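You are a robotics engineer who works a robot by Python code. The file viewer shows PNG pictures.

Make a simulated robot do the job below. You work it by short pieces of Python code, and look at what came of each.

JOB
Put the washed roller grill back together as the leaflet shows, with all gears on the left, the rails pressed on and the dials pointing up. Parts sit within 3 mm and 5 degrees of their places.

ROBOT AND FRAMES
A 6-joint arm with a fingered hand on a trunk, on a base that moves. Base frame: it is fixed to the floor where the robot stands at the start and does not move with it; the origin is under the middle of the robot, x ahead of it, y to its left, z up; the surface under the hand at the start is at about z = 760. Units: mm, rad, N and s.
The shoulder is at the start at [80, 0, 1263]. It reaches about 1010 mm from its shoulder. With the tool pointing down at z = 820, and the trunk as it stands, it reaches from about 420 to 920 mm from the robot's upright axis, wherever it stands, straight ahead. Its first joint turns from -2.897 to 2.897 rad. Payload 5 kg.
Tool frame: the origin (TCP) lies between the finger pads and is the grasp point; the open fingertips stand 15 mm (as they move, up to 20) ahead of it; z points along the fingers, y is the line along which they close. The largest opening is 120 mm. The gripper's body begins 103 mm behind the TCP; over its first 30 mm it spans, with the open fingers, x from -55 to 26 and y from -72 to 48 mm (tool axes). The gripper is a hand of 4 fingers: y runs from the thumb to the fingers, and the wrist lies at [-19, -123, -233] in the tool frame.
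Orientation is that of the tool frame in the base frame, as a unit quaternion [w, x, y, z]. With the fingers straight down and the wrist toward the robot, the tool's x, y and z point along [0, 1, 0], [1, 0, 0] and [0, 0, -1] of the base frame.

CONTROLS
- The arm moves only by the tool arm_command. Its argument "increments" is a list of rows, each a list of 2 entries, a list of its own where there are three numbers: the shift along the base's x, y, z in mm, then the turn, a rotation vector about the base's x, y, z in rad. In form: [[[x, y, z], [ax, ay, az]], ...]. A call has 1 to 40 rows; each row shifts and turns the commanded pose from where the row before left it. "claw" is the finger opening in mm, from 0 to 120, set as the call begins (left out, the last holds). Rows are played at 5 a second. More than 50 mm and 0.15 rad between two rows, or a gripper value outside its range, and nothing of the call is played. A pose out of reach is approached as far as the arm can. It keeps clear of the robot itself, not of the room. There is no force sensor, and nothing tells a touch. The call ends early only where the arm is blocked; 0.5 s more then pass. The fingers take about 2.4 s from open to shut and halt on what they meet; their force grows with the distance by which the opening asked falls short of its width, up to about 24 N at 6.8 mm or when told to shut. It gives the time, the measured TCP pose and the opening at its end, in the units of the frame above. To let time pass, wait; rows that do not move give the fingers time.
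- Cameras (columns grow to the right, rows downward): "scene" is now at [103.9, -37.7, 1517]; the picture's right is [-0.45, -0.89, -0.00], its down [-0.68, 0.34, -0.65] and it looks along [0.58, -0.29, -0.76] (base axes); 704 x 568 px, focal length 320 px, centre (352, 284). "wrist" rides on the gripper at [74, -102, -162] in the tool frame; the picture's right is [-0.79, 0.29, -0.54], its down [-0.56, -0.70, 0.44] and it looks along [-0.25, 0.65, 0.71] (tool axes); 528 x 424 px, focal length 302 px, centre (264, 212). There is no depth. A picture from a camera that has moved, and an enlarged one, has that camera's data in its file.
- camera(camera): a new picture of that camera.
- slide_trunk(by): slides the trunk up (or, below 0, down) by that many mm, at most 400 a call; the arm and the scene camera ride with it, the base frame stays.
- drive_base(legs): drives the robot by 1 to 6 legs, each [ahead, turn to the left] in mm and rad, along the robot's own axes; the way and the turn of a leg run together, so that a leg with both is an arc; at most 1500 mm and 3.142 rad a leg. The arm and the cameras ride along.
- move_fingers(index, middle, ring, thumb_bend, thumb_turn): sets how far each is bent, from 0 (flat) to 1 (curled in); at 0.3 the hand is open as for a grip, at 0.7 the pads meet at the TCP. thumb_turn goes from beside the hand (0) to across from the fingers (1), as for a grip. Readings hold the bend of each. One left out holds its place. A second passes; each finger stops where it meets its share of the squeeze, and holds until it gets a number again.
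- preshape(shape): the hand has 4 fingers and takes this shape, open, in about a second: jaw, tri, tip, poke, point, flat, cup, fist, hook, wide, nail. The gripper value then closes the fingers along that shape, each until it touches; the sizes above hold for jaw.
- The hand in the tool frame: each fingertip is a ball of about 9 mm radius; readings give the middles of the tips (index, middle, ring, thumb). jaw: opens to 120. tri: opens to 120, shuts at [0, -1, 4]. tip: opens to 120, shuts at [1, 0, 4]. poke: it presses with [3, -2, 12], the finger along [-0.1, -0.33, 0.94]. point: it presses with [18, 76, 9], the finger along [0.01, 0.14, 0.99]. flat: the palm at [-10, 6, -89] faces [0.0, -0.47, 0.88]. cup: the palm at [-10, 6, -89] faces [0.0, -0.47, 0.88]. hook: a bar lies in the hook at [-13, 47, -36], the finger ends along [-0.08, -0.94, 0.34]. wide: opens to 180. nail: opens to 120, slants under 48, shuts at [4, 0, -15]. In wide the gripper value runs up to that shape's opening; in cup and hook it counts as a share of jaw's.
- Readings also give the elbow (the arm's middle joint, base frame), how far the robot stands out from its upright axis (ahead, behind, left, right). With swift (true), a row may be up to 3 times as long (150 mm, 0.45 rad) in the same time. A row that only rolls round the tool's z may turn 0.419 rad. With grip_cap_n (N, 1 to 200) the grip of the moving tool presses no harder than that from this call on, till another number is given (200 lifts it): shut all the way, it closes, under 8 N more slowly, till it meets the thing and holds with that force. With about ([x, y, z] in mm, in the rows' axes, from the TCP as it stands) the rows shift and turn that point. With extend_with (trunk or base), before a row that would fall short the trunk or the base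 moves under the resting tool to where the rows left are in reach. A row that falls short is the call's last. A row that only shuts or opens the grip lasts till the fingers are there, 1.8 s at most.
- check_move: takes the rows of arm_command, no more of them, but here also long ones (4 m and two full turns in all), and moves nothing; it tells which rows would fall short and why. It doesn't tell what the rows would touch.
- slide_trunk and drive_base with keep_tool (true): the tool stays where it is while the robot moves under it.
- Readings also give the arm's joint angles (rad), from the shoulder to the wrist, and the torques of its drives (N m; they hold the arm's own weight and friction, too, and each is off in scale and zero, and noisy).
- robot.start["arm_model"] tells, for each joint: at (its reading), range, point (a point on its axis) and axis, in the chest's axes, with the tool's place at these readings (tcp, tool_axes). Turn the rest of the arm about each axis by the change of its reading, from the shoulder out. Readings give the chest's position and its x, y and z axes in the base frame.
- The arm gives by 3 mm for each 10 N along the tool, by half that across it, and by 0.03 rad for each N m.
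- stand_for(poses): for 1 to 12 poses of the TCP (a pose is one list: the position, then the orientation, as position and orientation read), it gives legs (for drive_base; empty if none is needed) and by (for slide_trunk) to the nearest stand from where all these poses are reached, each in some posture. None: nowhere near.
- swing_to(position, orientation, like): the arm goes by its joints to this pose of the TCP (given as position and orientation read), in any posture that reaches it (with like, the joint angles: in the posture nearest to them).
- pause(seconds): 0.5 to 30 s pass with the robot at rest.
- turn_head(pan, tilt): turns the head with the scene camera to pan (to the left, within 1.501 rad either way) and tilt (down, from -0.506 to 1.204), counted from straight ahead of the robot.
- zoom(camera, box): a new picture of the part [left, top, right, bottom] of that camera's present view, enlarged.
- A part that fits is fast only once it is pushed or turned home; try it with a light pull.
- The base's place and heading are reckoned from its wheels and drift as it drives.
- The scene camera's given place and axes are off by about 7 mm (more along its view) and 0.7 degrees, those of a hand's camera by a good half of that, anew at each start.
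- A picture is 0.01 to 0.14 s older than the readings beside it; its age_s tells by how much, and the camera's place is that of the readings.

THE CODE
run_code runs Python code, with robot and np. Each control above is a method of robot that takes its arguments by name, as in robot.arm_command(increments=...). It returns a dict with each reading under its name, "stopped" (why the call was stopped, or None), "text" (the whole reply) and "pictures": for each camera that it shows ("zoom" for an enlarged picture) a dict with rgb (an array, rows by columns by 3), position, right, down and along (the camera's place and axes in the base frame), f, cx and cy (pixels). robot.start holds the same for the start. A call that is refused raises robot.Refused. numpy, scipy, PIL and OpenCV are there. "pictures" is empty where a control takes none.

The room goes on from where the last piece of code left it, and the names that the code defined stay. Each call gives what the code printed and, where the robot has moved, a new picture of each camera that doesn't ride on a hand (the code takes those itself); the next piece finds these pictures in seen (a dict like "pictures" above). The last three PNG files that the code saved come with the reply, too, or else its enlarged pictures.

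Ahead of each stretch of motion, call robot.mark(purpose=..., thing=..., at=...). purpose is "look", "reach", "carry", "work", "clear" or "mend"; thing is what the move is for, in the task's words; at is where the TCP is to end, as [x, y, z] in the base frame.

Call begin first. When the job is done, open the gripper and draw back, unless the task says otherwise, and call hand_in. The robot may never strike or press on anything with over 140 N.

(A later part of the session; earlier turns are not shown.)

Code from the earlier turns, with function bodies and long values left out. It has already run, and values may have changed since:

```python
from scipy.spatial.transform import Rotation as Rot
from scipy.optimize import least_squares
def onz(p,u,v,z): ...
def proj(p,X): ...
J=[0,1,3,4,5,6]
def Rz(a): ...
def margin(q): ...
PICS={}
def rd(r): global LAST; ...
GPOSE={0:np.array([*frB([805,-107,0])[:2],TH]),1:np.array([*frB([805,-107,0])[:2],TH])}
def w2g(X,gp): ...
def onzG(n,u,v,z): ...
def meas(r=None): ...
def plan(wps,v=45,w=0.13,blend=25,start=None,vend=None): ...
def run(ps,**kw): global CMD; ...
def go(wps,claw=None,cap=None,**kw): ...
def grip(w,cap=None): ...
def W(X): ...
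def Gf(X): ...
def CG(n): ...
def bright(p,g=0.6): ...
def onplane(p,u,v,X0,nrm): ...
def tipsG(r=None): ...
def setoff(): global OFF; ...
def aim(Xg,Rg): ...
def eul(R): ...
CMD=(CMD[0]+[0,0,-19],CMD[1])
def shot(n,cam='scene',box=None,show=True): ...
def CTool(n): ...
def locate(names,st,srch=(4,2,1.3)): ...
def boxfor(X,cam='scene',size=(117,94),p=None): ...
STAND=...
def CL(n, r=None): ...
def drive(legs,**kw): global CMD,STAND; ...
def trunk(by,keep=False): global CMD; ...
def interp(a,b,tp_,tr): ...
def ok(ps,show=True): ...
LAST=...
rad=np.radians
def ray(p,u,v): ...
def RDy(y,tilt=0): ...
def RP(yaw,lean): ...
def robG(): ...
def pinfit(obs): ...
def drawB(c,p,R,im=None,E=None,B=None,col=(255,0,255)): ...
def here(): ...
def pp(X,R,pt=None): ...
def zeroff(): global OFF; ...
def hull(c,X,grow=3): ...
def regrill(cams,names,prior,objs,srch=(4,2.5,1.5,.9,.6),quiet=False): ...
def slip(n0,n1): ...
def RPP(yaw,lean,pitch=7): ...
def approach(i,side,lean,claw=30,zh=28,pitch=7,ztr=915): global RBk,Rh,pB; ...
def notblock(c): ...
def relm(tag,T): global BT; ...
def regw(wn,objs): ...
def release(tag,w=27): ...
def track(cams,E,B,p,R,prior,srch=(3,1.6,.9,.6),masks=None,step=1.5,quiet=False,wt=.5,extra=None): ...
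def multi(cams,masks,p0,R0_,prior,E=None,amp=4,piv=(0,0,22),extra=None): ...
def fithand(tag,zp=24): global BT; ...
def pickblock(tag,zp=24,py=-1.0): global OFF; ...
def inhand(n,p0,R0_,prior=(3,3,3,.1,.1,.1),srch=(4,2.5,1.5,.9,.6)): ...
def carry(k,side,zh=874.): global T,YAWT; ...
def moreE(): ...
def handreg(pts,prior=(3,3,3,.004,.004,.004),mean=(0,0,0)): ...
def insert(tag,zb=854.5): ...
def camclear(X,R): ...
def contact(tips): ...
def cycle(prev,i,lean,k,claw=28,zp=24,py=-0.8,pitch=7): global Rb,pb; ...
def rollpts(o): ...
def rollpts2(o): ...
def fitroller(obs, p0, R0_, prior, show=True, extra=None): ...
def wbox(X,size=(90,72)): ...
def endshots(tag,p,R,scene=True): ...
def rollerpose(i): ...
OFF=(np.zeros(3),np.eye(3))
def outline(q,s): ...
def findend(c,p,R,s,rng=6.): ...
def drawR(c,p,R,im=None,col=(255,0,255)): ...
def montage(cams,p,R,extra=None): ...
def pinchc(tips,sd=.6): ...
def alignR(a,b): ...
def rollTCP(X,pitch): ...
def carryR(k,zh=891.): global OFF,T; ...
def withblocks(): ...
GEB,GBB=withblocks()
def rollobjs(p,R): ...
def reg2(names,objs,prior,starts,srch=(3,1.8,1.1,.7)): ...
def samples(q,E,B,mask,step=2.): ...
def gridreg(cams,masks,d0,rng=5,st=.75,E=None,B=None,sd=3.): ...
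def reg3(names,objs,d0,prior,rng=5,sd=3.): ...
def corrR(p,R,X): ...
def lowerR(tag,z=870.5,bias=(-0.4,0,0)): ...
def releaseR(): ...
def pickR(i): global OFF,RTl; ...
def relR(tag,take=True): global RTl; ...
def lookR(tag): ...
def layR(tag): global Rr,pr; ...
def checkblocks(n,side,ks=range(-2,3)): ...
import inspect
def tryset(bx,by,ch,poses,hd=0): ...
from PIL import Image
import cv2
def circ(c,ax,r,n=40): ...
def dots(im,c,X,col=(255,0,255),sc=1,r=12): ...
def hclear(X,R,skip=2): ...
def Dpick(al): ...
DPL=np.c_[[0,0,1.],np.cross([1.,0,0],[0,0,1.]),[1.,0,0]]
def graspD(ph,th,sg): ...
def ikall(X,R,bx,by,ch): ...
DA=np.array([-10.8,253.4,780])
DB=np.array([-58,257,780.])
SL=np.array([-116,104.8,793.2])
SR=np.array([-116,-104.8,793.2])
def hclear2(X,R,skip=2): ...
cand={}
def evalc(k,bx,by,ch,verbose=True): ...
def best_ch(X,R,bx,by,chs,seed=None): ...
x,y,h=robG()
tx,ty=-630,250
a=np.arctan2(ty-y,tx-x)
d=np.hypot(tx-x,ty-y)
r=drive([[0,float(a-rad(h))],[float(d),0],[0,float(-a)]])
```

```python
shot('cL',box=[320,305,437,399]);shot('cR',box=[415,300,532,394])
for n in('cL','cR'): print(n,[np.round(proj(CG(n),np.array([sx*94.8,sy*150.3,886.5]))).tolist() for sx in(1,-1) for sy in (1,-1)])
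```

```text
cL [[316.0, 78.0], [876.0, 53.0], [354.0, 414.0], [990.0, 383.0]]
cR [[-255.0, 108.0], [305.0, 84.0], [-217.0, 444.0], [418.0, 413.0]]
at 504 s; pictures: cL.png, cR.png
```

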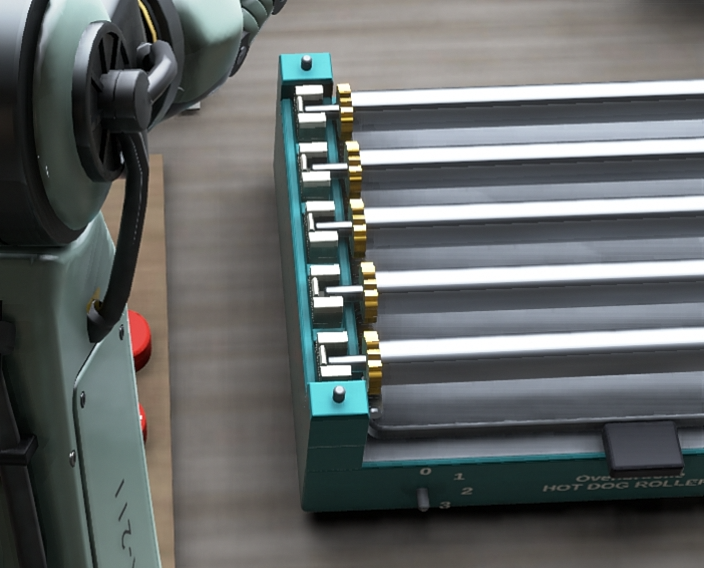

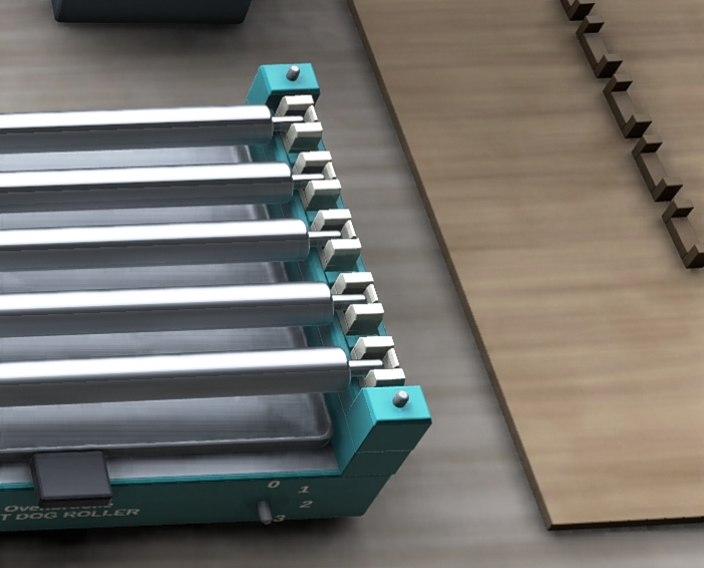

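```python
pinfit([('cL',1,1,305.5,59.5),('cL',-1,1,338.5,390.5),('cR',1,-1,294,70),('cR',-1,-1,403,395)])
locate(['cL','cR'],STAND,(2,1.3,1.0));print(robG())
cs,dd=regrill([CG('cL'),CG('cR')],['cL','cR'],(3,3,3,.005,.005,.005),[]);print(dd[0])
ims=[drawB(c,np.zeros(3),np.eye(3),None,GEB,GBB,(255,200,0)) for c in cs]
Image.fromarray(np.hstack(ims)).save('ov.png')
shot('r1z',box=[122,340,239,434]);print(onzG('cL',133,340,787),GPOSE[STAND])
```

```text
[ 743.85 -381.48   -0.35] [ 1.6  0.   1.3  0.2 -0.8 -0.1 -2.1  0.5]
grill [ 744.1  -381.71] -19.94 n 137 med 0.34
(np.float64(-604.0572832912086), np.float64(240.48125175887353), np.float64(-2.859332958815045))
  track [ -1.3   0.5 862.6] [ 0.1 -0.   0.1] n [285, 210] med [0.23, 0.3] sd [0.1 0.1 0.3 0.1 0.1 0. ]
[-0.75  2.59  2.6 ]
[-14.08 248.25 787.  ] [ 744.1  -381.71   -0.35]
at 504 s; pictures: ov.png, r1z.png
```

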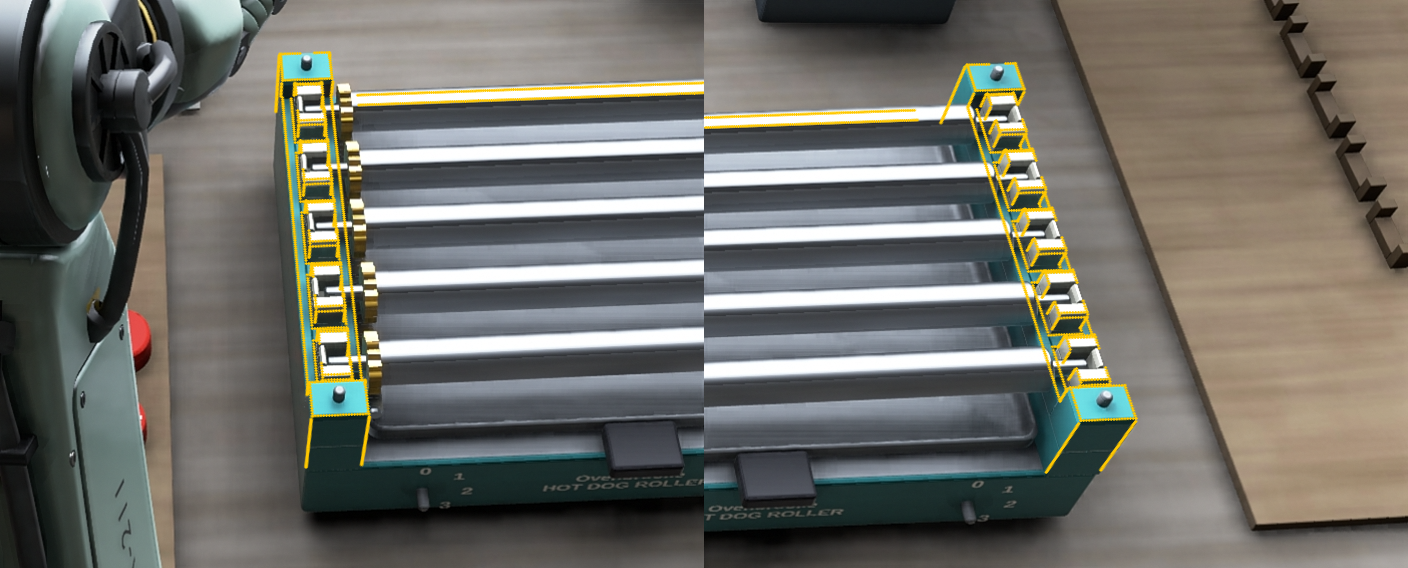

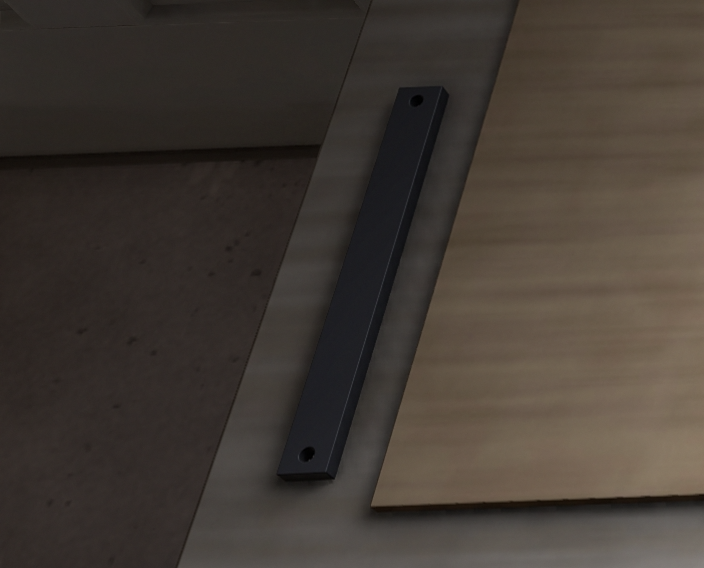

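```python
names=list(PICS.keys());i0=names.index('w20')
for n in names[i0-2:i0+14]:
    p=PICS[n];l=p.get('last')
    if l is None: print(n,'no last');continue
    P_,R_=meas(l);print(n,p['cam'],l['time'],l['shape'],l['width'],np.round(w2g(P_,GPOSE[p['stand']]),1),np.round(R_[2],3),l['fingertips'][0],l['fingertips'][3])
ims=[PICS[n]['rgb'] for n in names[i0:i0+8] if PICS[n]['cam']=='wrist'][:3]
Image.fromarray(np.hstack(ims)).save('ov.png')
H1=np.array([onzG('r1z',416.5,100.5,774),onzG('r1z',307.5,454,774)]);print(H1,np.linalg.norm(H1[0]-H1[1]))
```

```text
s19R scene 62.9 nail 108.5 [-159.3  480.4  805.1] [ 0.    0.02 -1.  ] [-0.4, 69.0, 2.3] [-0.3, -69.7, 1.3]
w19 wrist 62.9 nail 108.5 [-159.3  480.4  805.1] [ 0.    0.02 -1.  ] [-0.4, 69.0, 2.3] [-0.3, -69.7, 1.3]
w20 wrist 72.0 nail 34.2 [-156.2  479.6  769.6] [ 0.    0.04 -1.  ] [4.5, 24.5, -15.7] [3.0, -27.3, -16.8]
w20b wrist 72.0 nail 34.2 [-156.2  479.6  769.6] [ 0.    0.04 -1.  ] [4.5, 24.5, -15.7] [3.0, -27.3, -16.8]
w21 wrist 73.9 nail 18.8 [-159.6  480.6  769. ] [ 0.    0.03 -1.  ] [5.5, 17.1, -15.3] [3.6, -20.3, -17.3]
w22 wrist 75.6 nail 18.0 [-161.4  478.7  791.7] [-0.    0.02 -1.  ] [4.4, 17.2, -14.6] [3.6, -20.3, -17.3]
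w22b wrist 75.6 nail 18.0 [-161.4  478.7  791.7] [-0.    0.02 -1.  ] [4.4, 17.2, -14.6] [3.6, -20.3, -17.3]
w23 wrist 80.1 nail 18.0 [-60.4 751.  761.6] [ 0.01  0.03 -1.  ] [4.4, 17.2, -14.6] [3.6, -20.3, -17.3]
w23b wrist 80.1 nail 18.0 [-60.4 751.  761.6] [ 0.01  0.03 -1.  ] [4.4, 17.2, -14.6] [3.6, -20.3, -17.3]
w24 wrist 84.5 nail 44.4 [ 93.1 500.9 790.3] [-0.2   0.03 -0.98] [1.6, 32.0, -15.7] [3.2, -32.8, -16.6]
w25 wrist 88.3 nail 28.2 [ 98.5 504.9 766. ] [-0.21  0.03 -0.98] [3.6, 22.8, -13.5] [2.9, -27.0, -16.0]
w26 wrist 90.0 nail 27.6 [ 54.1 512.  789.2] [-0.21  0.03 -0.98] [3.6, 22.8, -13.5] [2.5, -26.0, -15.7]
w26f wrist 90.0 nail 27.6 [ 54.1 512.  789.2] [-0.21  0.03 -0.98] [3.6, 22.8, -13.5] [2.5, -26.0, -15.7]
s26 scene 90.0 nail 27.6 [ 54.1 512.  789.2] [-0.21  0.03 -0.98] [3.6, 22.8, -13.5] [2.5, -26.0, -15.7]
s26b scene 90.0 nail 27.6 [ 54.1 512.  789.2] [-0.21  0.03 -0.98] [3.6, 22.8, -13.5] [2.5, -26.0, -15.7]
w27 wrist 94.4 nail 27.5 [-96.3 408.1 779.5] [-0.22  0.03 -0.98] [3.6, 22.8, -13.5] [2.5, -26.0, -15.7]
[[  31.06  745.59  774.  ]
 [-158.16  744.58  774.  ]] 189.21849557462517
at 504 s; pictures: ov.png
```

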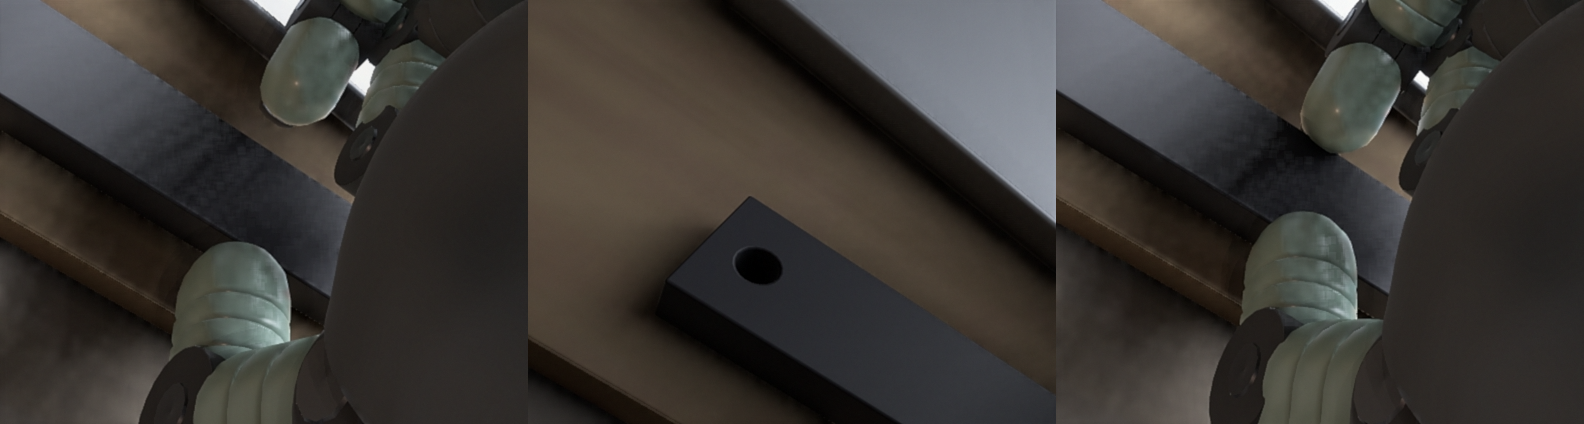

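```python
NP=np.array([4.2,-1.5,-2.])
H2=np.array([[51.6,304.0,781],[-138.1,317.8,781]]);c2=H2.mean(0);a2=np.degrees(np.arctan2(*(H2[0]-H2[1])[1::-1]));print(c2,a2)
Rg2=RP(a2-90,-10)
zeroff()
tg=pp([c2[0],c2[1],770+30],Rg2,NP)
robot.mark(purpose='reach',thing='rail',at=tg[0].tolist())
r=robot.preshape(shape='nail');rd(r)
mid=interp(CMD,tg,.72,.9)
ps=plan([mid,tg],v=45,w=0.13,blend=25);assert ok(ps)
print(min(hclear(Gf(p),Rz(-GPOSE[STAND][2])@R) for p,R in ps))
r=run(ps,claw=38.)
shot('q2w','wrist');shot('q2s',box=boxfor([-43,311,781],size=(140,113)))
```

```text
[-43.25 310.9  781.  ] -4.16073481765758
stopped None t 504.9 pos [763.2, -135.5, 1113.1] w 107.6 q [-0.206, 0.089, 0.0, 2.428, -0.41, -1.765, 0.326]
rows 15 bad [] min margin 0.16 max step 0.16 elbow z 1063 q end [-0.49  0.24  0.    1.28 -0.64 -1.7   2.12]
every row is in reach
39.22125597307968
stopped None t 508.8 pos [802.3, -78.5, 794.4] w 38.5 q [-0.48, 0.237, 0.0, 1.262, -0.637, -1.691, 2.128]
  err [-2.82 -3.68 -2.2 ] [ -0.7   0.4 -10.4] tips [[3.7, 27.5, -14.9], [-11.5, -4.8, -55.5], [-32.8, -8.4, -64.8], [1.8, -28.3, -15.8]]
at 509 s; pictures: scene, q2w.png, q2s.png
```

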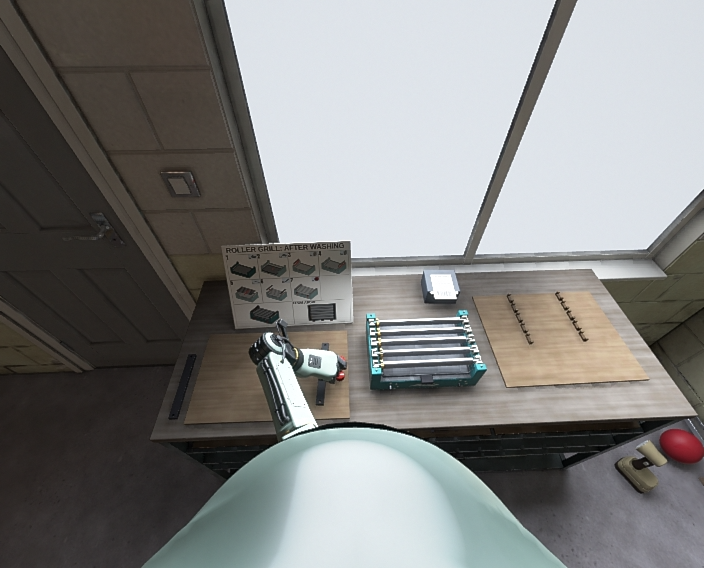

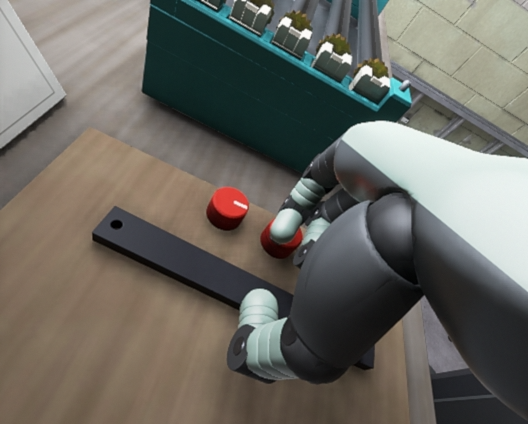

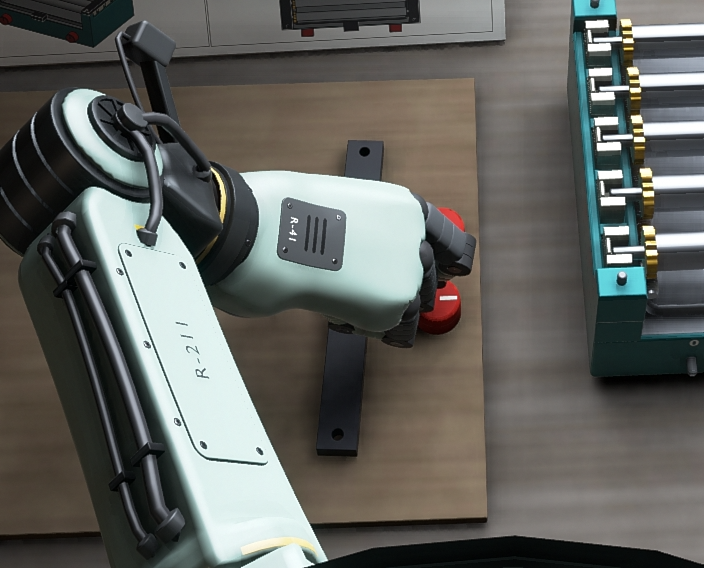

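```python
shot('q2wz','wrist',box=[60,170,200,282],show=False);shot('q2sz',box=boxfor([-43,311,781]),show=False)
def railE(L=105,Wd=12,Hh=11,rh=4.0):
    E=[]
    for z in(0,Hh):
        c=[[L,Wd,z],[L,-Wd,z],[-L,-Wd,z],[-L,Wd,z]]
        for i in range(4):E.append([c[i],c[(i+1)%4]])
    for x in(L,-L):
        for y in(Wd,-Wd):E.append([[x,y,0],[x,y,Hh]])
    return np.array(E,float),[(np.array([-L,-Wd,0.]),np.array([L,Wd,Hh*1.]))]
RE,RBx=railE()
def drawRail(c,p,R,im=None,col=(255,0,255),rh=4):
    im=drawB(c,p,R,im,RE,RBx,col)
    for s in(1,-1): dots(im,c,circ([s*94.8,0,11],np.array([0,0,1.]),rh,20)@R.T+p,col)
    return im
p0=np.r_[c2[:2],770];Rr0=Rz(rad(a2))
ims=[drawRail(CL('q2wz'),p0,Rr0,bright(PICS['q2wz']['rgb']) if False else None),drawRail(CG('q2sz'),p0,Rr0)]
ims[0]=cv2.resize(ims[0],(707,568))
Image.fromarray(np.hstack(ims)).save('ov.png');print(here(),PICS['q2wz']['rgb'].shape)
```

```text
(array([-48.72, 304.87, 794.4 ]), array([[ 0.98, -0.08,  0.17],
       [-0.08, -1.  , -0.02],
       [ 0.17,  0.  , -0.98]])) (424, 528, 3)
at 509 s; pictures: ov.png
```

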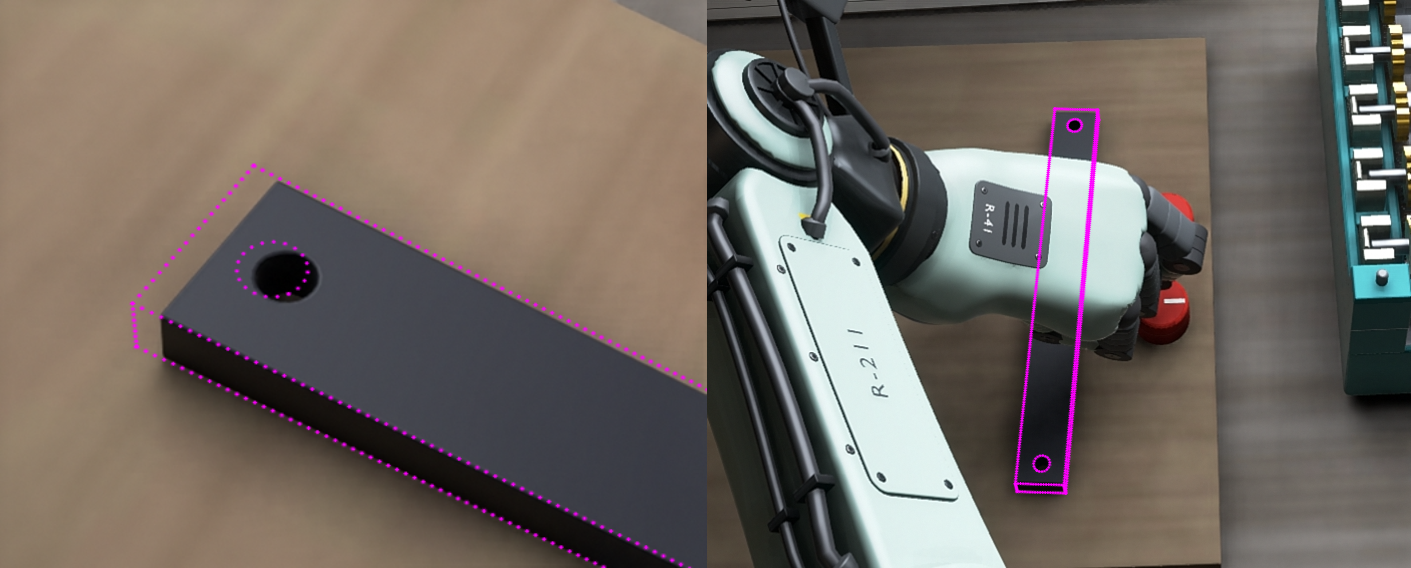

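```python
c=CL('q2wz');k=528/707
P={n:onz(c,(u+.5)*k,(v+.5)*k,781) for n,(u,v) in dict(a=(278,181.5),b=(162,316),h=(286,276),hl=(253,276),hr=(319.5,276),e1=(700,393),e2=(690,565)).items()}
for n,X in P.items(): print(n,np.round((X-P['h'])@Rr0,2))
print(P['h'])
for zz in(770,771,772): print(zz,(onz(c,163.5*k,360.5*k,zz)-P['h'])@Rr0)
Image.fromarray(cv2.resize(PICS['q2w']['rgb'][280:424,200:420],None,fx=5,fy=5,interpolation=cv2.INTER_CUBIC)).save('ov.png')
c=CL('q2w');print(np.round((onz(c,373.5,361,781)-P['h'])@Rr0,1))
```

```text
a [  8.37 -11.55   0.  ]
b [ 8.43 11.78  0.  ]
h [0. 0. 0.]
hl [3.15 1.95 0.  ]
hr [-3.25 -2.02  0.  ]
e1 [-52.5  -11.06   0.  ]
e2 [-61.47  11.54   0.  ]
[ 49.41 304.25 781.  ]
770 [  8.47  12.06 -11.  ]
771 [  8.15  12.47 -10.  ]
772 [ 7.84 12.89 -9.  ]
[-197.3    8.3    0. ]
at 509 s; pictures: ov.png
```

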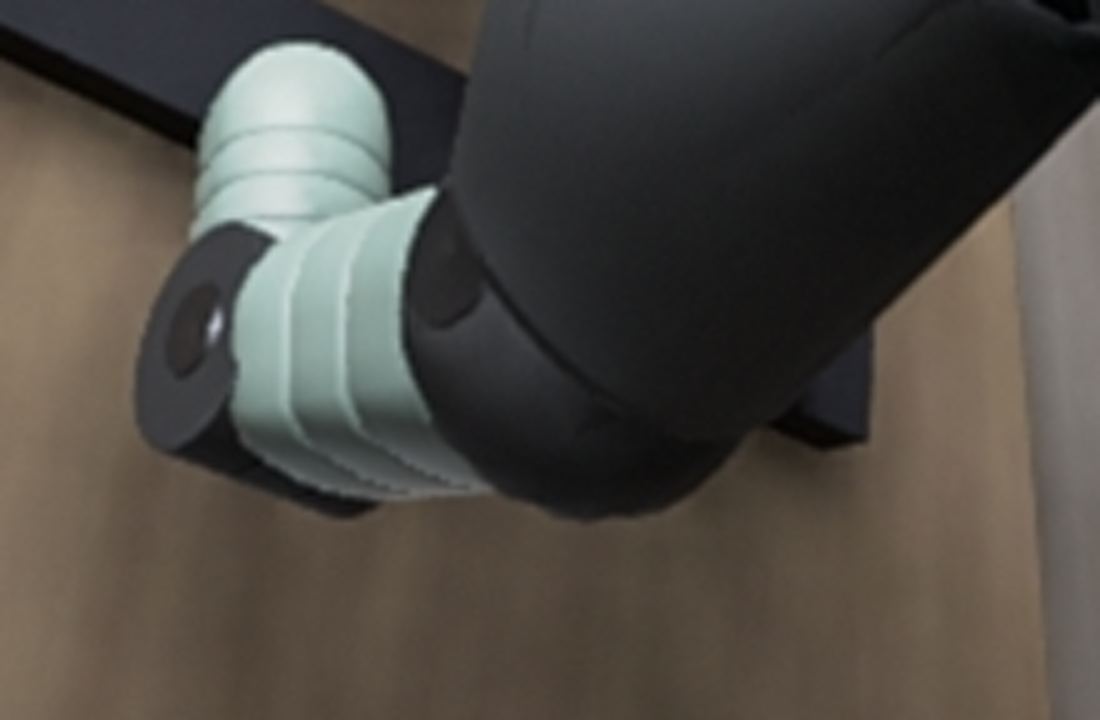

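```python
RE,RBx=railE(103.2,11.65,11)
setoff();print(OFF[0])
cr=np.array([49.41,304.25,0])-Rr0@[94.8-1.5,0,0]
tg=pp([cr[0],cr[1],772.5],Rg2,NP);t1=pp([cr[0],cr[1],785],Rg2,NP)
r=go([t1,tg],claw=35,v=8,w=0.02,blend=4)
X_,R_=here();print('NP at',X_+R_@NP,'want',cr,np.round(tipsG(),1))
shot('q2w2','wrist',box=[170,160,370,320])
```

```text
[-2.82 -3.68 -2.2 ]
rows 6 bad [] min margin 0.32 max step 0.03 elbow z 1082 q end [-0.5   0.26  0.    1.17 -0.64 -1.63  2.17]
stopped None t 510.3 pos [806.8, -73.3, 776.1] w 37.0 q [-0.496, 0.258, 0.0, 1.166, -0.648, -1.637, 2.176]
  err [-1.11 -2.7   4.1 ] [-16.4   2.1  -9.8] tips [[2.6, 27.5, -15.9], [-11.5, -4.8, -55.5], [-32.8, -8.4, -64.8], [2.6, -27.8, -17.0]]
NP at [-42.38 312.56 778.79] want [-43.64 311.02   0.  ] [[-48.5 284.1 792.6]
 [-67.  318.4 828.6]
 [-89.3 323.7 833.9]
 [-44.7 339.3 792.9]]
at 510 s; pictures: scene, q2w2.png
```

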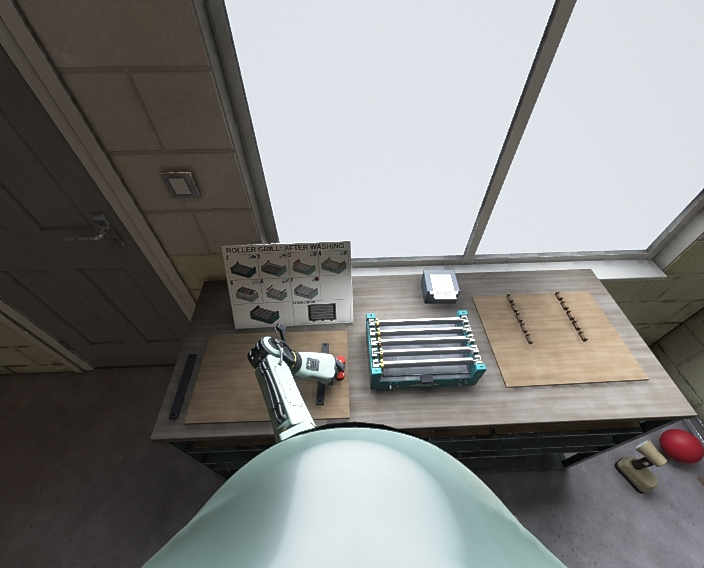

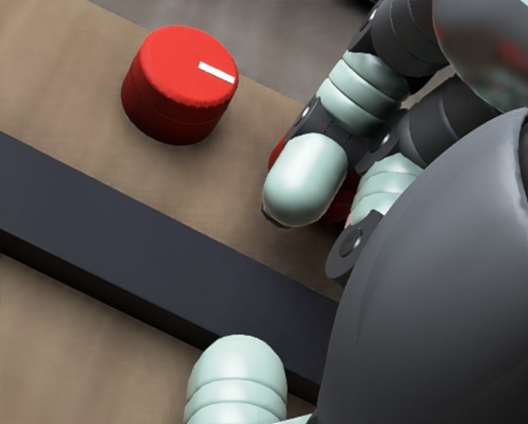

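```python
robot.mark(purpose='mend',thing='rail',at=pp([cr[0]+7,cr[1]+1,783],Rg2,NP)[0].tolist())
t1=pp([cr[0],cr[1],783],Rg2,NP);t2=pp([cr[0]+7,cr[1]+.5,783],Rg2,NP)
r=go([t1,t2],claw=28,v=6,w=0.02,blend=2)
X_,R_=here();print('NP at',X_+R_@NP,np.round(tipsG(),1))
shot('q2w3','wrist',box=[170,160,370,320]);shot('q2s3',box=boxfor([-43,270,781]))
```

```text
rows 5 bad [] min margin 0.36 max step 0.02 elbow z 1086 q end [-0.49  0.27  0.    1.17 -0.64 -1.64  2.15]
stopped None t 511.7 pos [813.3, -74.8, 779.6] w 28.5 q [-0.483, 0.269, 0.0, 1.176, -0.635, -1.639, 2.154]
  err [-1.36 -2.28 -2.9 ] [ 3.1 -2.  -8.1] tips [[4.2, 23.1, -15.3], [-10.3, -3.9, -56.2], [-32.8, -8.4, -64.8], [3.1, -23.7, -17.0]]
NP at [-35.75 313.32 782.31] [[-39.8 288.9 795.3]
 [-59.3 317.2 833.2]
 [-82.5 323.3 837.7]
 [-37.9 335.7 797. ]]
at 512 s; pictures: scene, q2w3.png, q2s3.png
```

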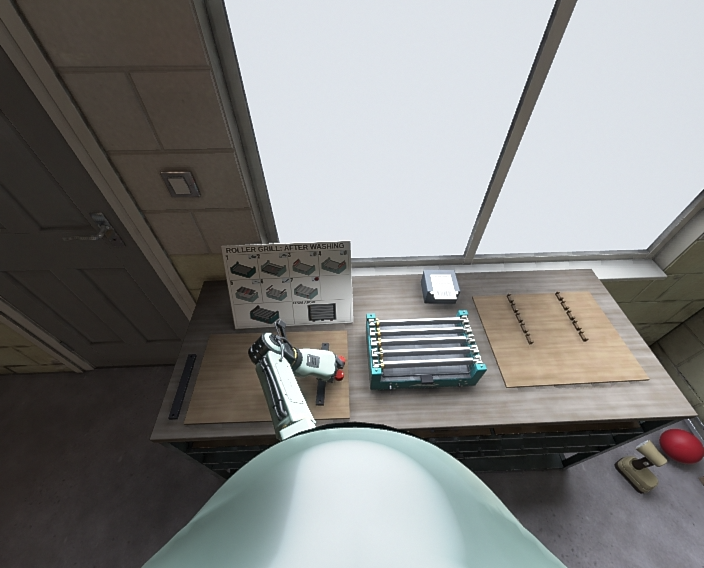

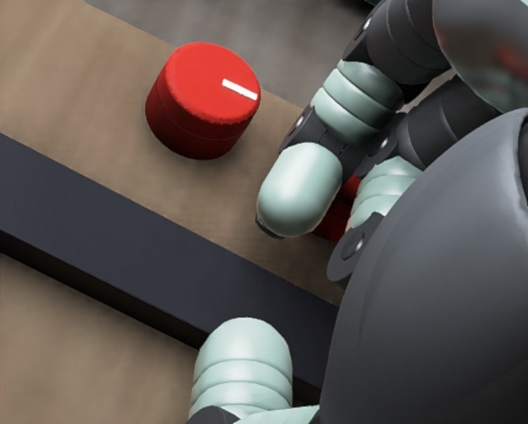

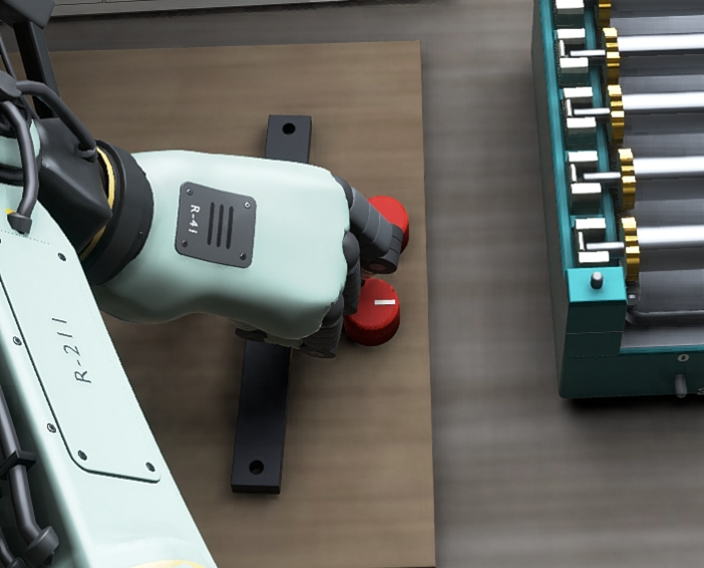

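```python
robot.mark(purpose='reach',thing='rail',at=(CMD[0]+[0,0,-9.5]).tolist())
r=go([(CMD[0]+[0,0,-9.5],CMD[1])],v=4,w=0.02)
X_,R_=here();print('NP at',X_+R_@NP,np.round(tipsG(),1))
shot('q2w4','wrist',box=[170,160,370,320])
```

```text
rows 5 bad [] min margin 0.36 max step 0.01 elbow z 1087 q end [-0.49  0.27  0.    1.15 -0.64 -1.62  2.16]
stopped None t 512.8 pos [812.0, -75.7, 771.8] w 28.5 q [-0.485, 0.271, 0.0, 1.147, -0.635, -1.618, 2.171]
  err [-2.66 -3.18 -1.2 ] [ 1.6  0.4 -8.3] tips [[4.2, 23.1, -15.3], [-11.3, -5.3, -55.3], [-32.8, -8.4, -64.8], [3.1, -23.7, -17.0]]
NP at [-36.67 312.04 774.5 ] [[-40.7 287.6 787.5]
 [-60.8 317.5 824.3]
 [-83.4 322.1 830. ]
 [-38.8 334.4 789.1]]
at 513 s; pictures: scene, q2w4.png
```

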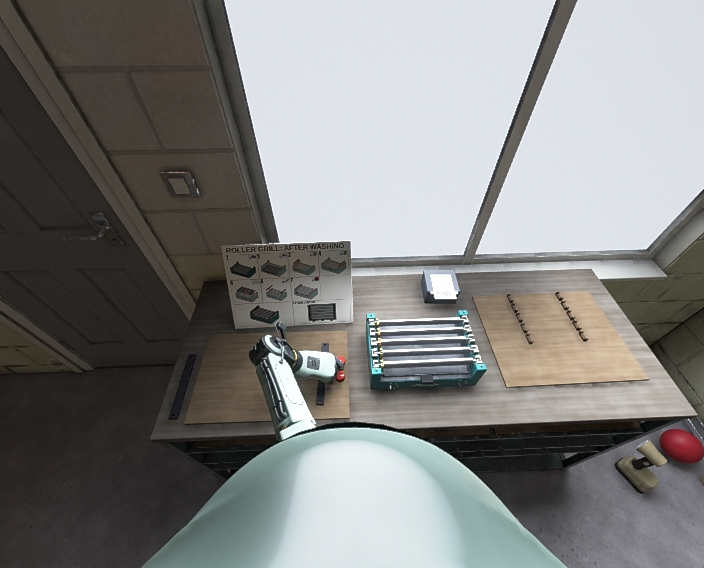

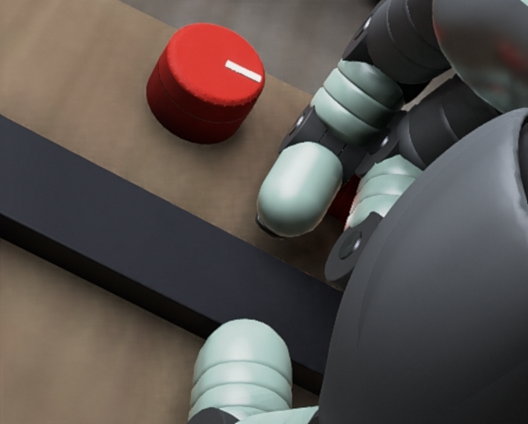

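```python
c=CL('q2w4');X_,R_=here();tp=np.array(LAST['fingertips'])
im=drawRail(c,np.r_[cr[:2],770]-Rr0@[1.5,0,0],Rr0)
for t in(0,3): dots(im,c,[X_+R_@tp[t]],(255,255,0),r=40)
dots(im,c,[X_+R_@(tp[0]+[0,-7,13])],(0,255,0),r=40)
def nailinfo(n,u,v):
    ct=CTool(n);tp=np.array(PICS[n]['last']['fingertips']);X=onplane(ct,u,v,np.array([tp[0][0],0,0]),np.array([1.,0,0])) if False else None
    d=ray(ct,u,v);d=d[1] if isinstance(d,tuple) else d;t=(tp[0][0]-ct['position'][0])/d[0];return ct['position']+t*d-tp[0]
print(nailinfo('q2w4',266,231),nailinfo('w20',280,126))
c0=CTool('w20');im0=PICS['w20']['rgb'].copy();tp0=np.array(PICS['w20']['last']['fingertips']);dots(im0,c0,tp0[[0,3]],(255,255,0),r=40);dots(im0,c0,[tp0[0]+[0,-7,13]],(0,255,0),r=40)
Image.fromarray(cv2.resize(np.hstack([im,im0]),None,fx=1.5,fy=1.5)).save('ov.png')
```

```text
[ 0.   -5.77  8.43] [  0.   -10.26   1.56]
at 513 s; pictures: ov.png
```

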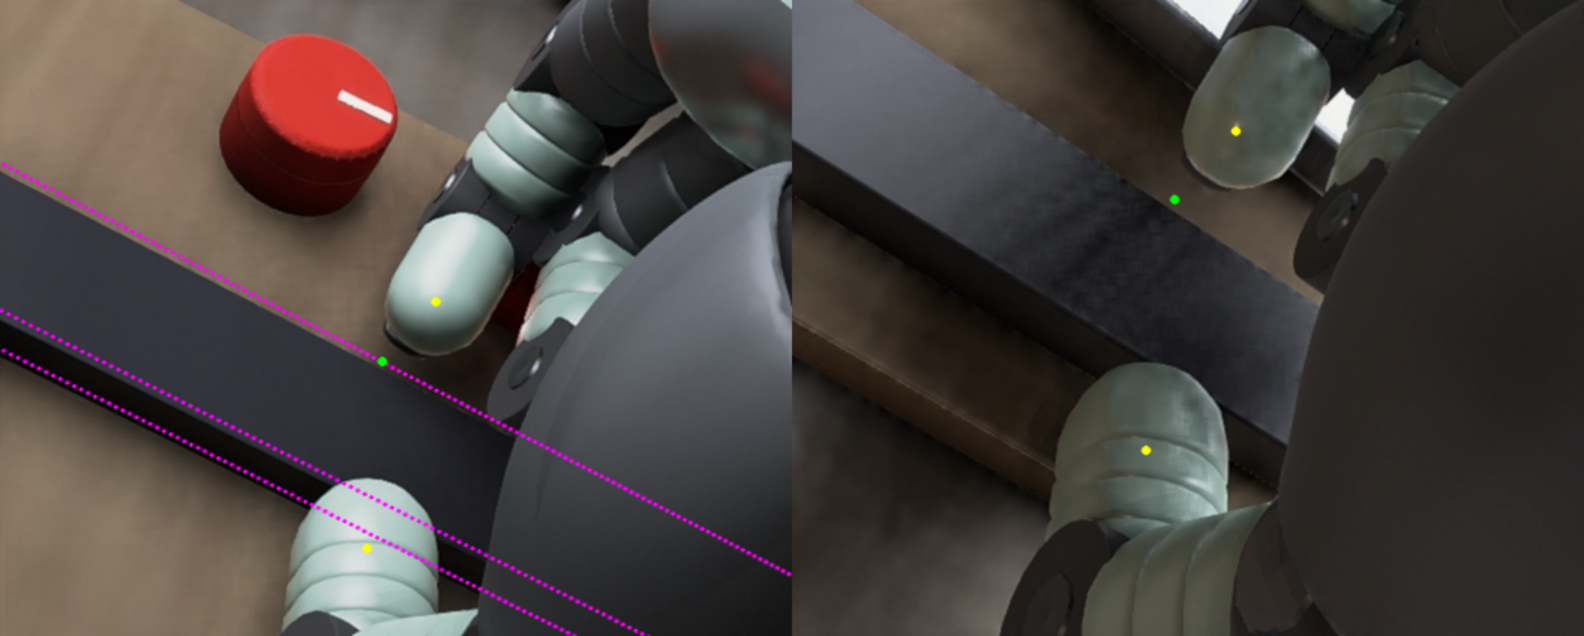

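```python
r=go([(CMD[0]+[0,0,-4.0],CMD[1])],v=3,w=0.02)
X_,R_=here();print('NP at',X_+R_@NP,np.round(tipsG(),1),LAST['joint torques'],PICS['q2w4']['last']['joint torques'],PICS['q2w3']['last']['joint torques'],PICS['q2w2']['last']['joint torques'])
shot('q2w5','wrist',box=[170,160,370,320])
```

```text
rows 4 bad [] min margin 0.39 max step 0.01 elbow z 1088 q end [-0.49  0.28  0.    1.13 -0.64 -1.61  2.17]
stopped None t 513.7 pos [813.1, -74.5, 767.6] w 28.5 q [-0.483, 0.276, 0.0, 1.127, -0.635, -1.606, 2.178]
  err [-1.56 -1.98 -1.4 ] [ 1.2 -1.6 -8.3] tips [[4.2, 23.1, -15.3], [-11.3, -5.3, -55.3], [-32.8, -8.4, -64.8], [3.1, -23.7, -17.0]]
NP at [-36.05 313.54 770.31] [[-40.1 289.1 783.3]
 [-60.3 318.9 820.1]
 [-82.9 323.6 825.7]
 [-38.2 335.9 784.9]] [-1.38, 14.88, -1.14, 8.25, -1.27, -0.26, -0.09] [-0.56, 14.84, -1.07, 8.62, -1.26, -0.33, -0.12] [-1.7, 13.92, -0.87, 8.58, -1.28, -0.28, -0.09] [-0.58, 9.42, -0.58, 4.95, 0.52, 0.48, -0.21]
at 514 s; pictures: scene, q2w5.png
```

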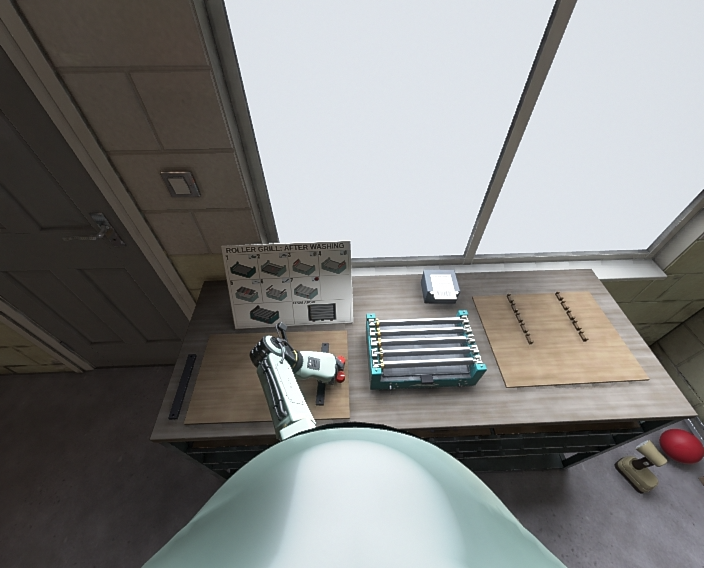

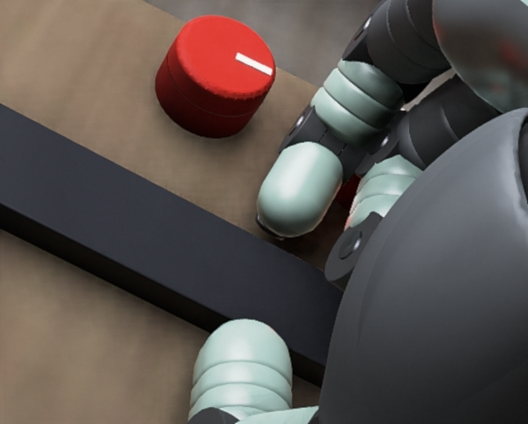

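```python
r=grip(0,14);print(LAST['joint torques'])
robot.mark(purpose='carry',thing='rail',at=W([0,-150.3,885]).tolist())
if 14<LAST['width']<24:
    r=go([(CMD[0]+[0,0,32],CMD[1])],v=9,w=0.02);print(LAST['joint torques'])
shot('q2w6','wrist');shot('q2s6',box=boxfor([-43,311,800]))
```

```text
stopped None t 515.0 pos [813.3, -74.5, 768.1] w 19.0 q [-0.483, 0.276, 0.0, 1.129, -0.635, -1.606, 2.178]
  err [-1.36 -1.98 -0.9 ] [ 1.2 -1.6 -8.3] tips [[3.9, 16.7, -15.4], [-11.7, -3.9, -64.1], [-33.1, -8.7, -71.0], [2.8, -20.3, -17.0]]
[-0.83, 13.39, -1.13, 7.72, -0.98, -0.32, -0.11]
rows 6 bad [] min margin 0.31 max step 0.03 elbow z 1085 q end [-0.49  0.26  0.    1.26 -0.64 -1.69  2.11]
stopped None t 516.5 pos [811.9, -74.9, 799.2] w 17.5 q [-0.483, 0.251, 0.0, 1.257, -0.639, -1.689, 2.117]
  err [-2.76 -2.38 -1.8 ] [ 2.7 -3.9 -8.1] tips [[3.9, 16.7, -15.4], [-11.2, -3.0, -69.4], [-32.8, -5.7, -77.0], [2.9, -20.0, -15.4]]
[-1.21, 15.36, -1.08, 8.55, -1.41, -0.42, -0.07]
at 517 s; pictures: scene, q2w6.png, q2s6.png
```

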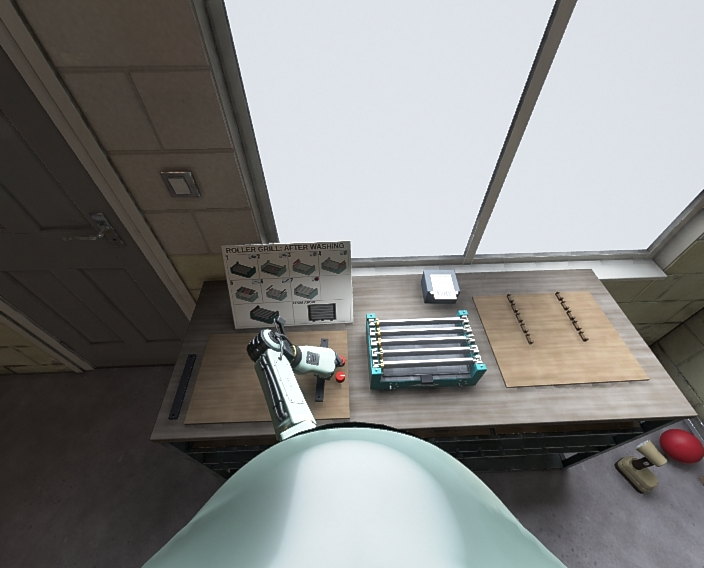

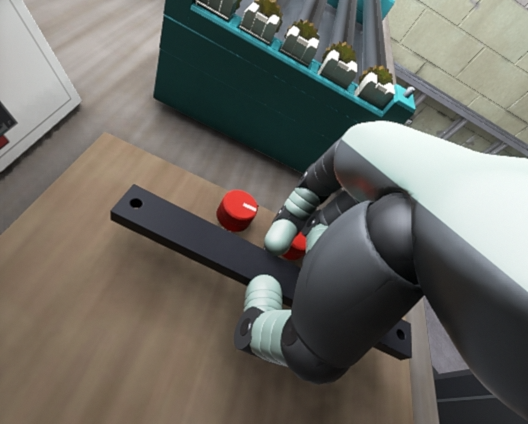

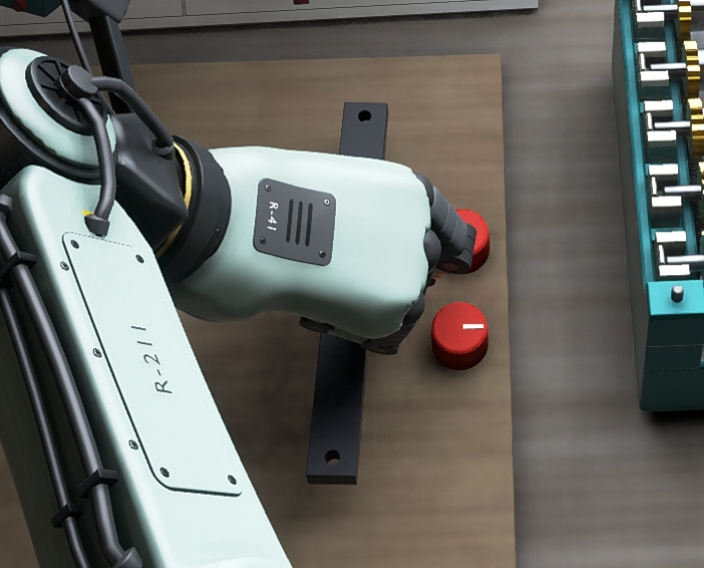

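```python
shot('q2a','wrist',box=[95,170,183,241],show=False);shot('q2b','wrist',box=[352,303,440,374],show=False)
Image.fromarray(np.hstack([PICS['q2a']['rgb'],PICS['q2b']['rgb']])).resize((1584,636),Image.BICUBIC).save('ov.png')
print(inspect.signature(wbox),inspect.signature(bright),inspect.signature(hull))
```

```text
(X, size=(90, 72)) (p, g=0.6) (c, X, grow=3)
at 517 s; pictures: ov.png
```

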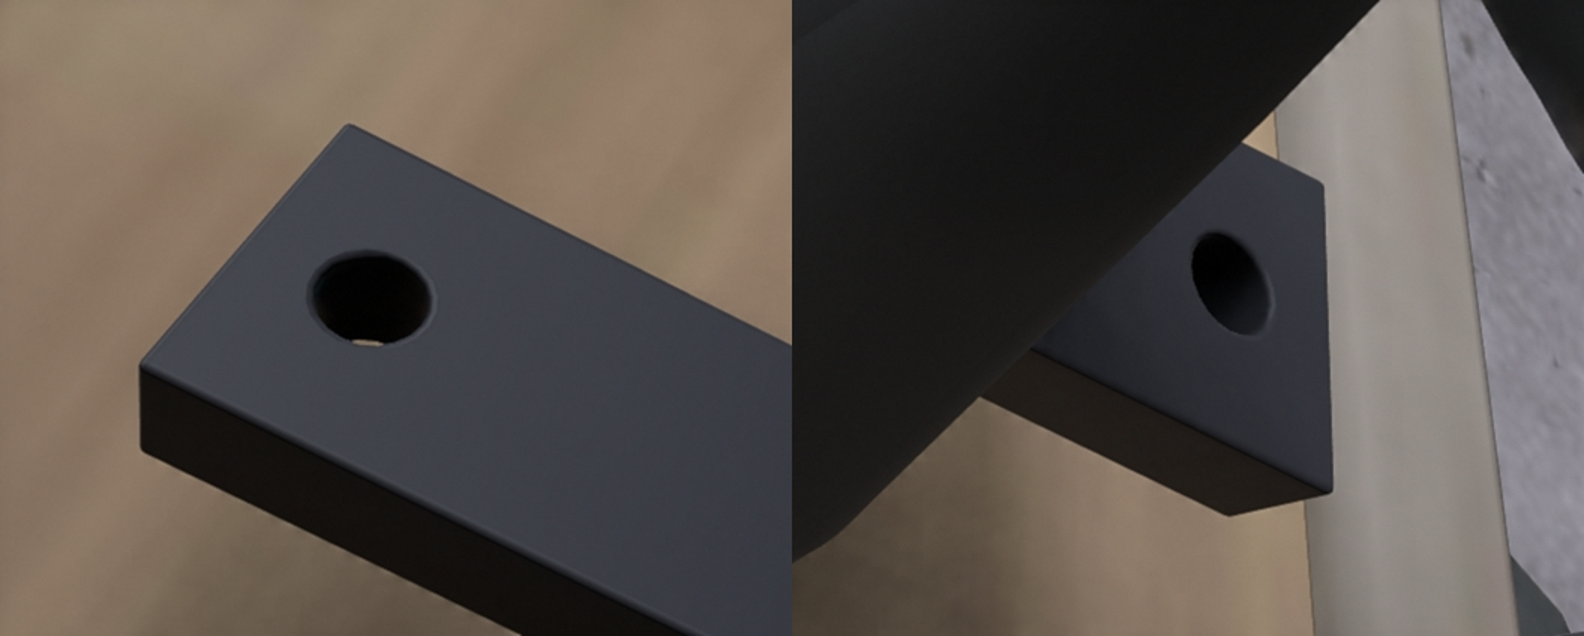

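```python
ca,cb=CTool('q2a'),CTool('q2b')
oa={(1,-1,1):(349,122.5),(1,1,1):(139,364),(1,1,0):(140,451),'h1':(372,298.5)}
ob={(-1,-1,1):(1324,184),(-1,1,1):(1333.5,492),(-1,1,0):(1229,517),'h-1':(1233.5,284.5)}
X_,R_=here();Rin=R_.T@Rr0;pin_=R_.T@(np.array([-45,311,801])-X_)
def rmod(k,d): return np.array([94.77*int(k[1:]),0,d[2]]) if isinstance(k,str) else np.array([k[0]*d[0],k[1]*d[1],k[2]*d[2]])
def res(x):
    Rr_=Rot.from_rotvec(x[3:6]).as_matrix()@Rin;o=[]
    for c,obs,off in((ca,oa,0),(cb,ob,792)):
        for k,(u,v) in obs.items(): o+=list(proj(c,Rr_@rmod(k,x[6:])+pin_+x[:3])-[(u-off+.5)/1.5,(v+.5)/1.5])
    return np.array(o)
s_=least_squares(res,np.r_[np.zeros(6),103.2,11.65,11]);print(np.round(s_.x,3),np.round(s_.fun,1))
RIN=(pin_+s_.x[:3],Rot.from_rotvec(s_.x[3:6]).as_matrix()@Rin);print(RIN[0],np.round(eul(R_@RIN[1]),2),X_+R_@RIN[0])
print(np.sqrt(np.diag(np.linalg.inv(s_.jac.T@s_.jac)))*[1,1,1,57,57,57,1,1,1])
im=drawRail(CG('q2s6'),X_+R_@RIN[0]+[2.5,-1,0],R_@RIN[1]);Image.fromarray(im).save('ov.png')
```

```text
[ -1.14  -2.19   0.28  -0.    -0.01  -0.01 103.44  11.73  10.56] [-0.1 -0.2  0.4  0.1  0.  -0.3 -0.3  0.3 -0.2 -0.3  0.7  0.3 -0.3 -0.2 -0.3  0.1]
[-4.79 -1.38 -2.2 ] [-0.08  0.59 -3.75] [-45.91 313.26 800.53]
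[0.14 0.17 0.33 0.32 0.25 0.15 0.1  0.05 0.15]
at 517 s; pictures: ov.png
```

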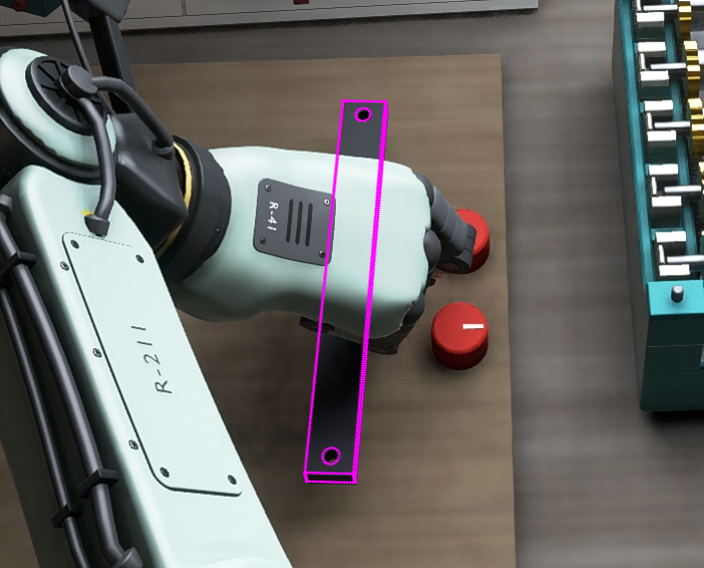

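```python
RE,RBx=railE(103.44,11.73,10.56);RH_=10.56
def railTCP(p,R=np.eye(3)):
    Rt=R@RIN[1].T;return aim(np.array(p,float)-Rt@RIN[0],Rt)
zeroff();OFFz=np.array([0,0,2.0])
w=[railTCP([-35,285,918],Rz(rad(-3))),railTCP([-2,-135,918]),railTCP([-2,-149.5,896])]
ps=plan(w,v=38,w=0.1,blend=30);assert ok(ps)
for p,R in ps:
    Rg_=Rz(-GPOSE[STAND][2])@R;print(np.round(Gf(p)+Rg_@RIN[0]),end=' ')
r=run(ps)
X_,R_=here();print(X_+R_@RIN[0],eul(R_@RIN[1]))
shot('q3w','wrist');shot('q3s',box=boxfor([0,-150,885]))
```

```text
rows 19 bad [] min margin 0.11 max step 0.11 elbow z 1076 q end [ 0.47  0.4   0.    1.32 -0.49 -1.26  1.16]
every row is in reach
[-43. 313. 816.] [-41. 305. 844.] [-38. 295. 879.] [-35. 282. 912.] [-32. 247. 917.] [-29. 211. 917.] [-27. 175. 917.] [-24. 140. 917.] [-21. 104. 917.] [-18.  68. 917.] [-15.  32. 917.] [-12.  -4. 917.] [-10. -40. 917.] [ -7. -76. 917.] [  -4. -108.  917.] [  -3. -131.  914.] [  -2. -143.  905.] [  -2. -148.  898.] [  -2. -150.  895.] stopped None t 520.6 pos [694.9, -527.9, 890.4] w 17.5 q [0.48, 0.403, 0.0, 1.302, -0.483, -1.251, 1.164]
  err [-0.35 -2.99 -3.62] [ 4.4 -3.5 -3.4] tips [[3.9, 16.7, -15.4], [-11.2, -3.0, -69.4], [-32.8, -5.7, -77.0], [2.9, -20.0, -15.4]]
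[  -1.48 -152.8   891.68] [ 0.31 -0.1  -0.19]
at 521 s; pictures: scene, q3w.png, q3s.png
```

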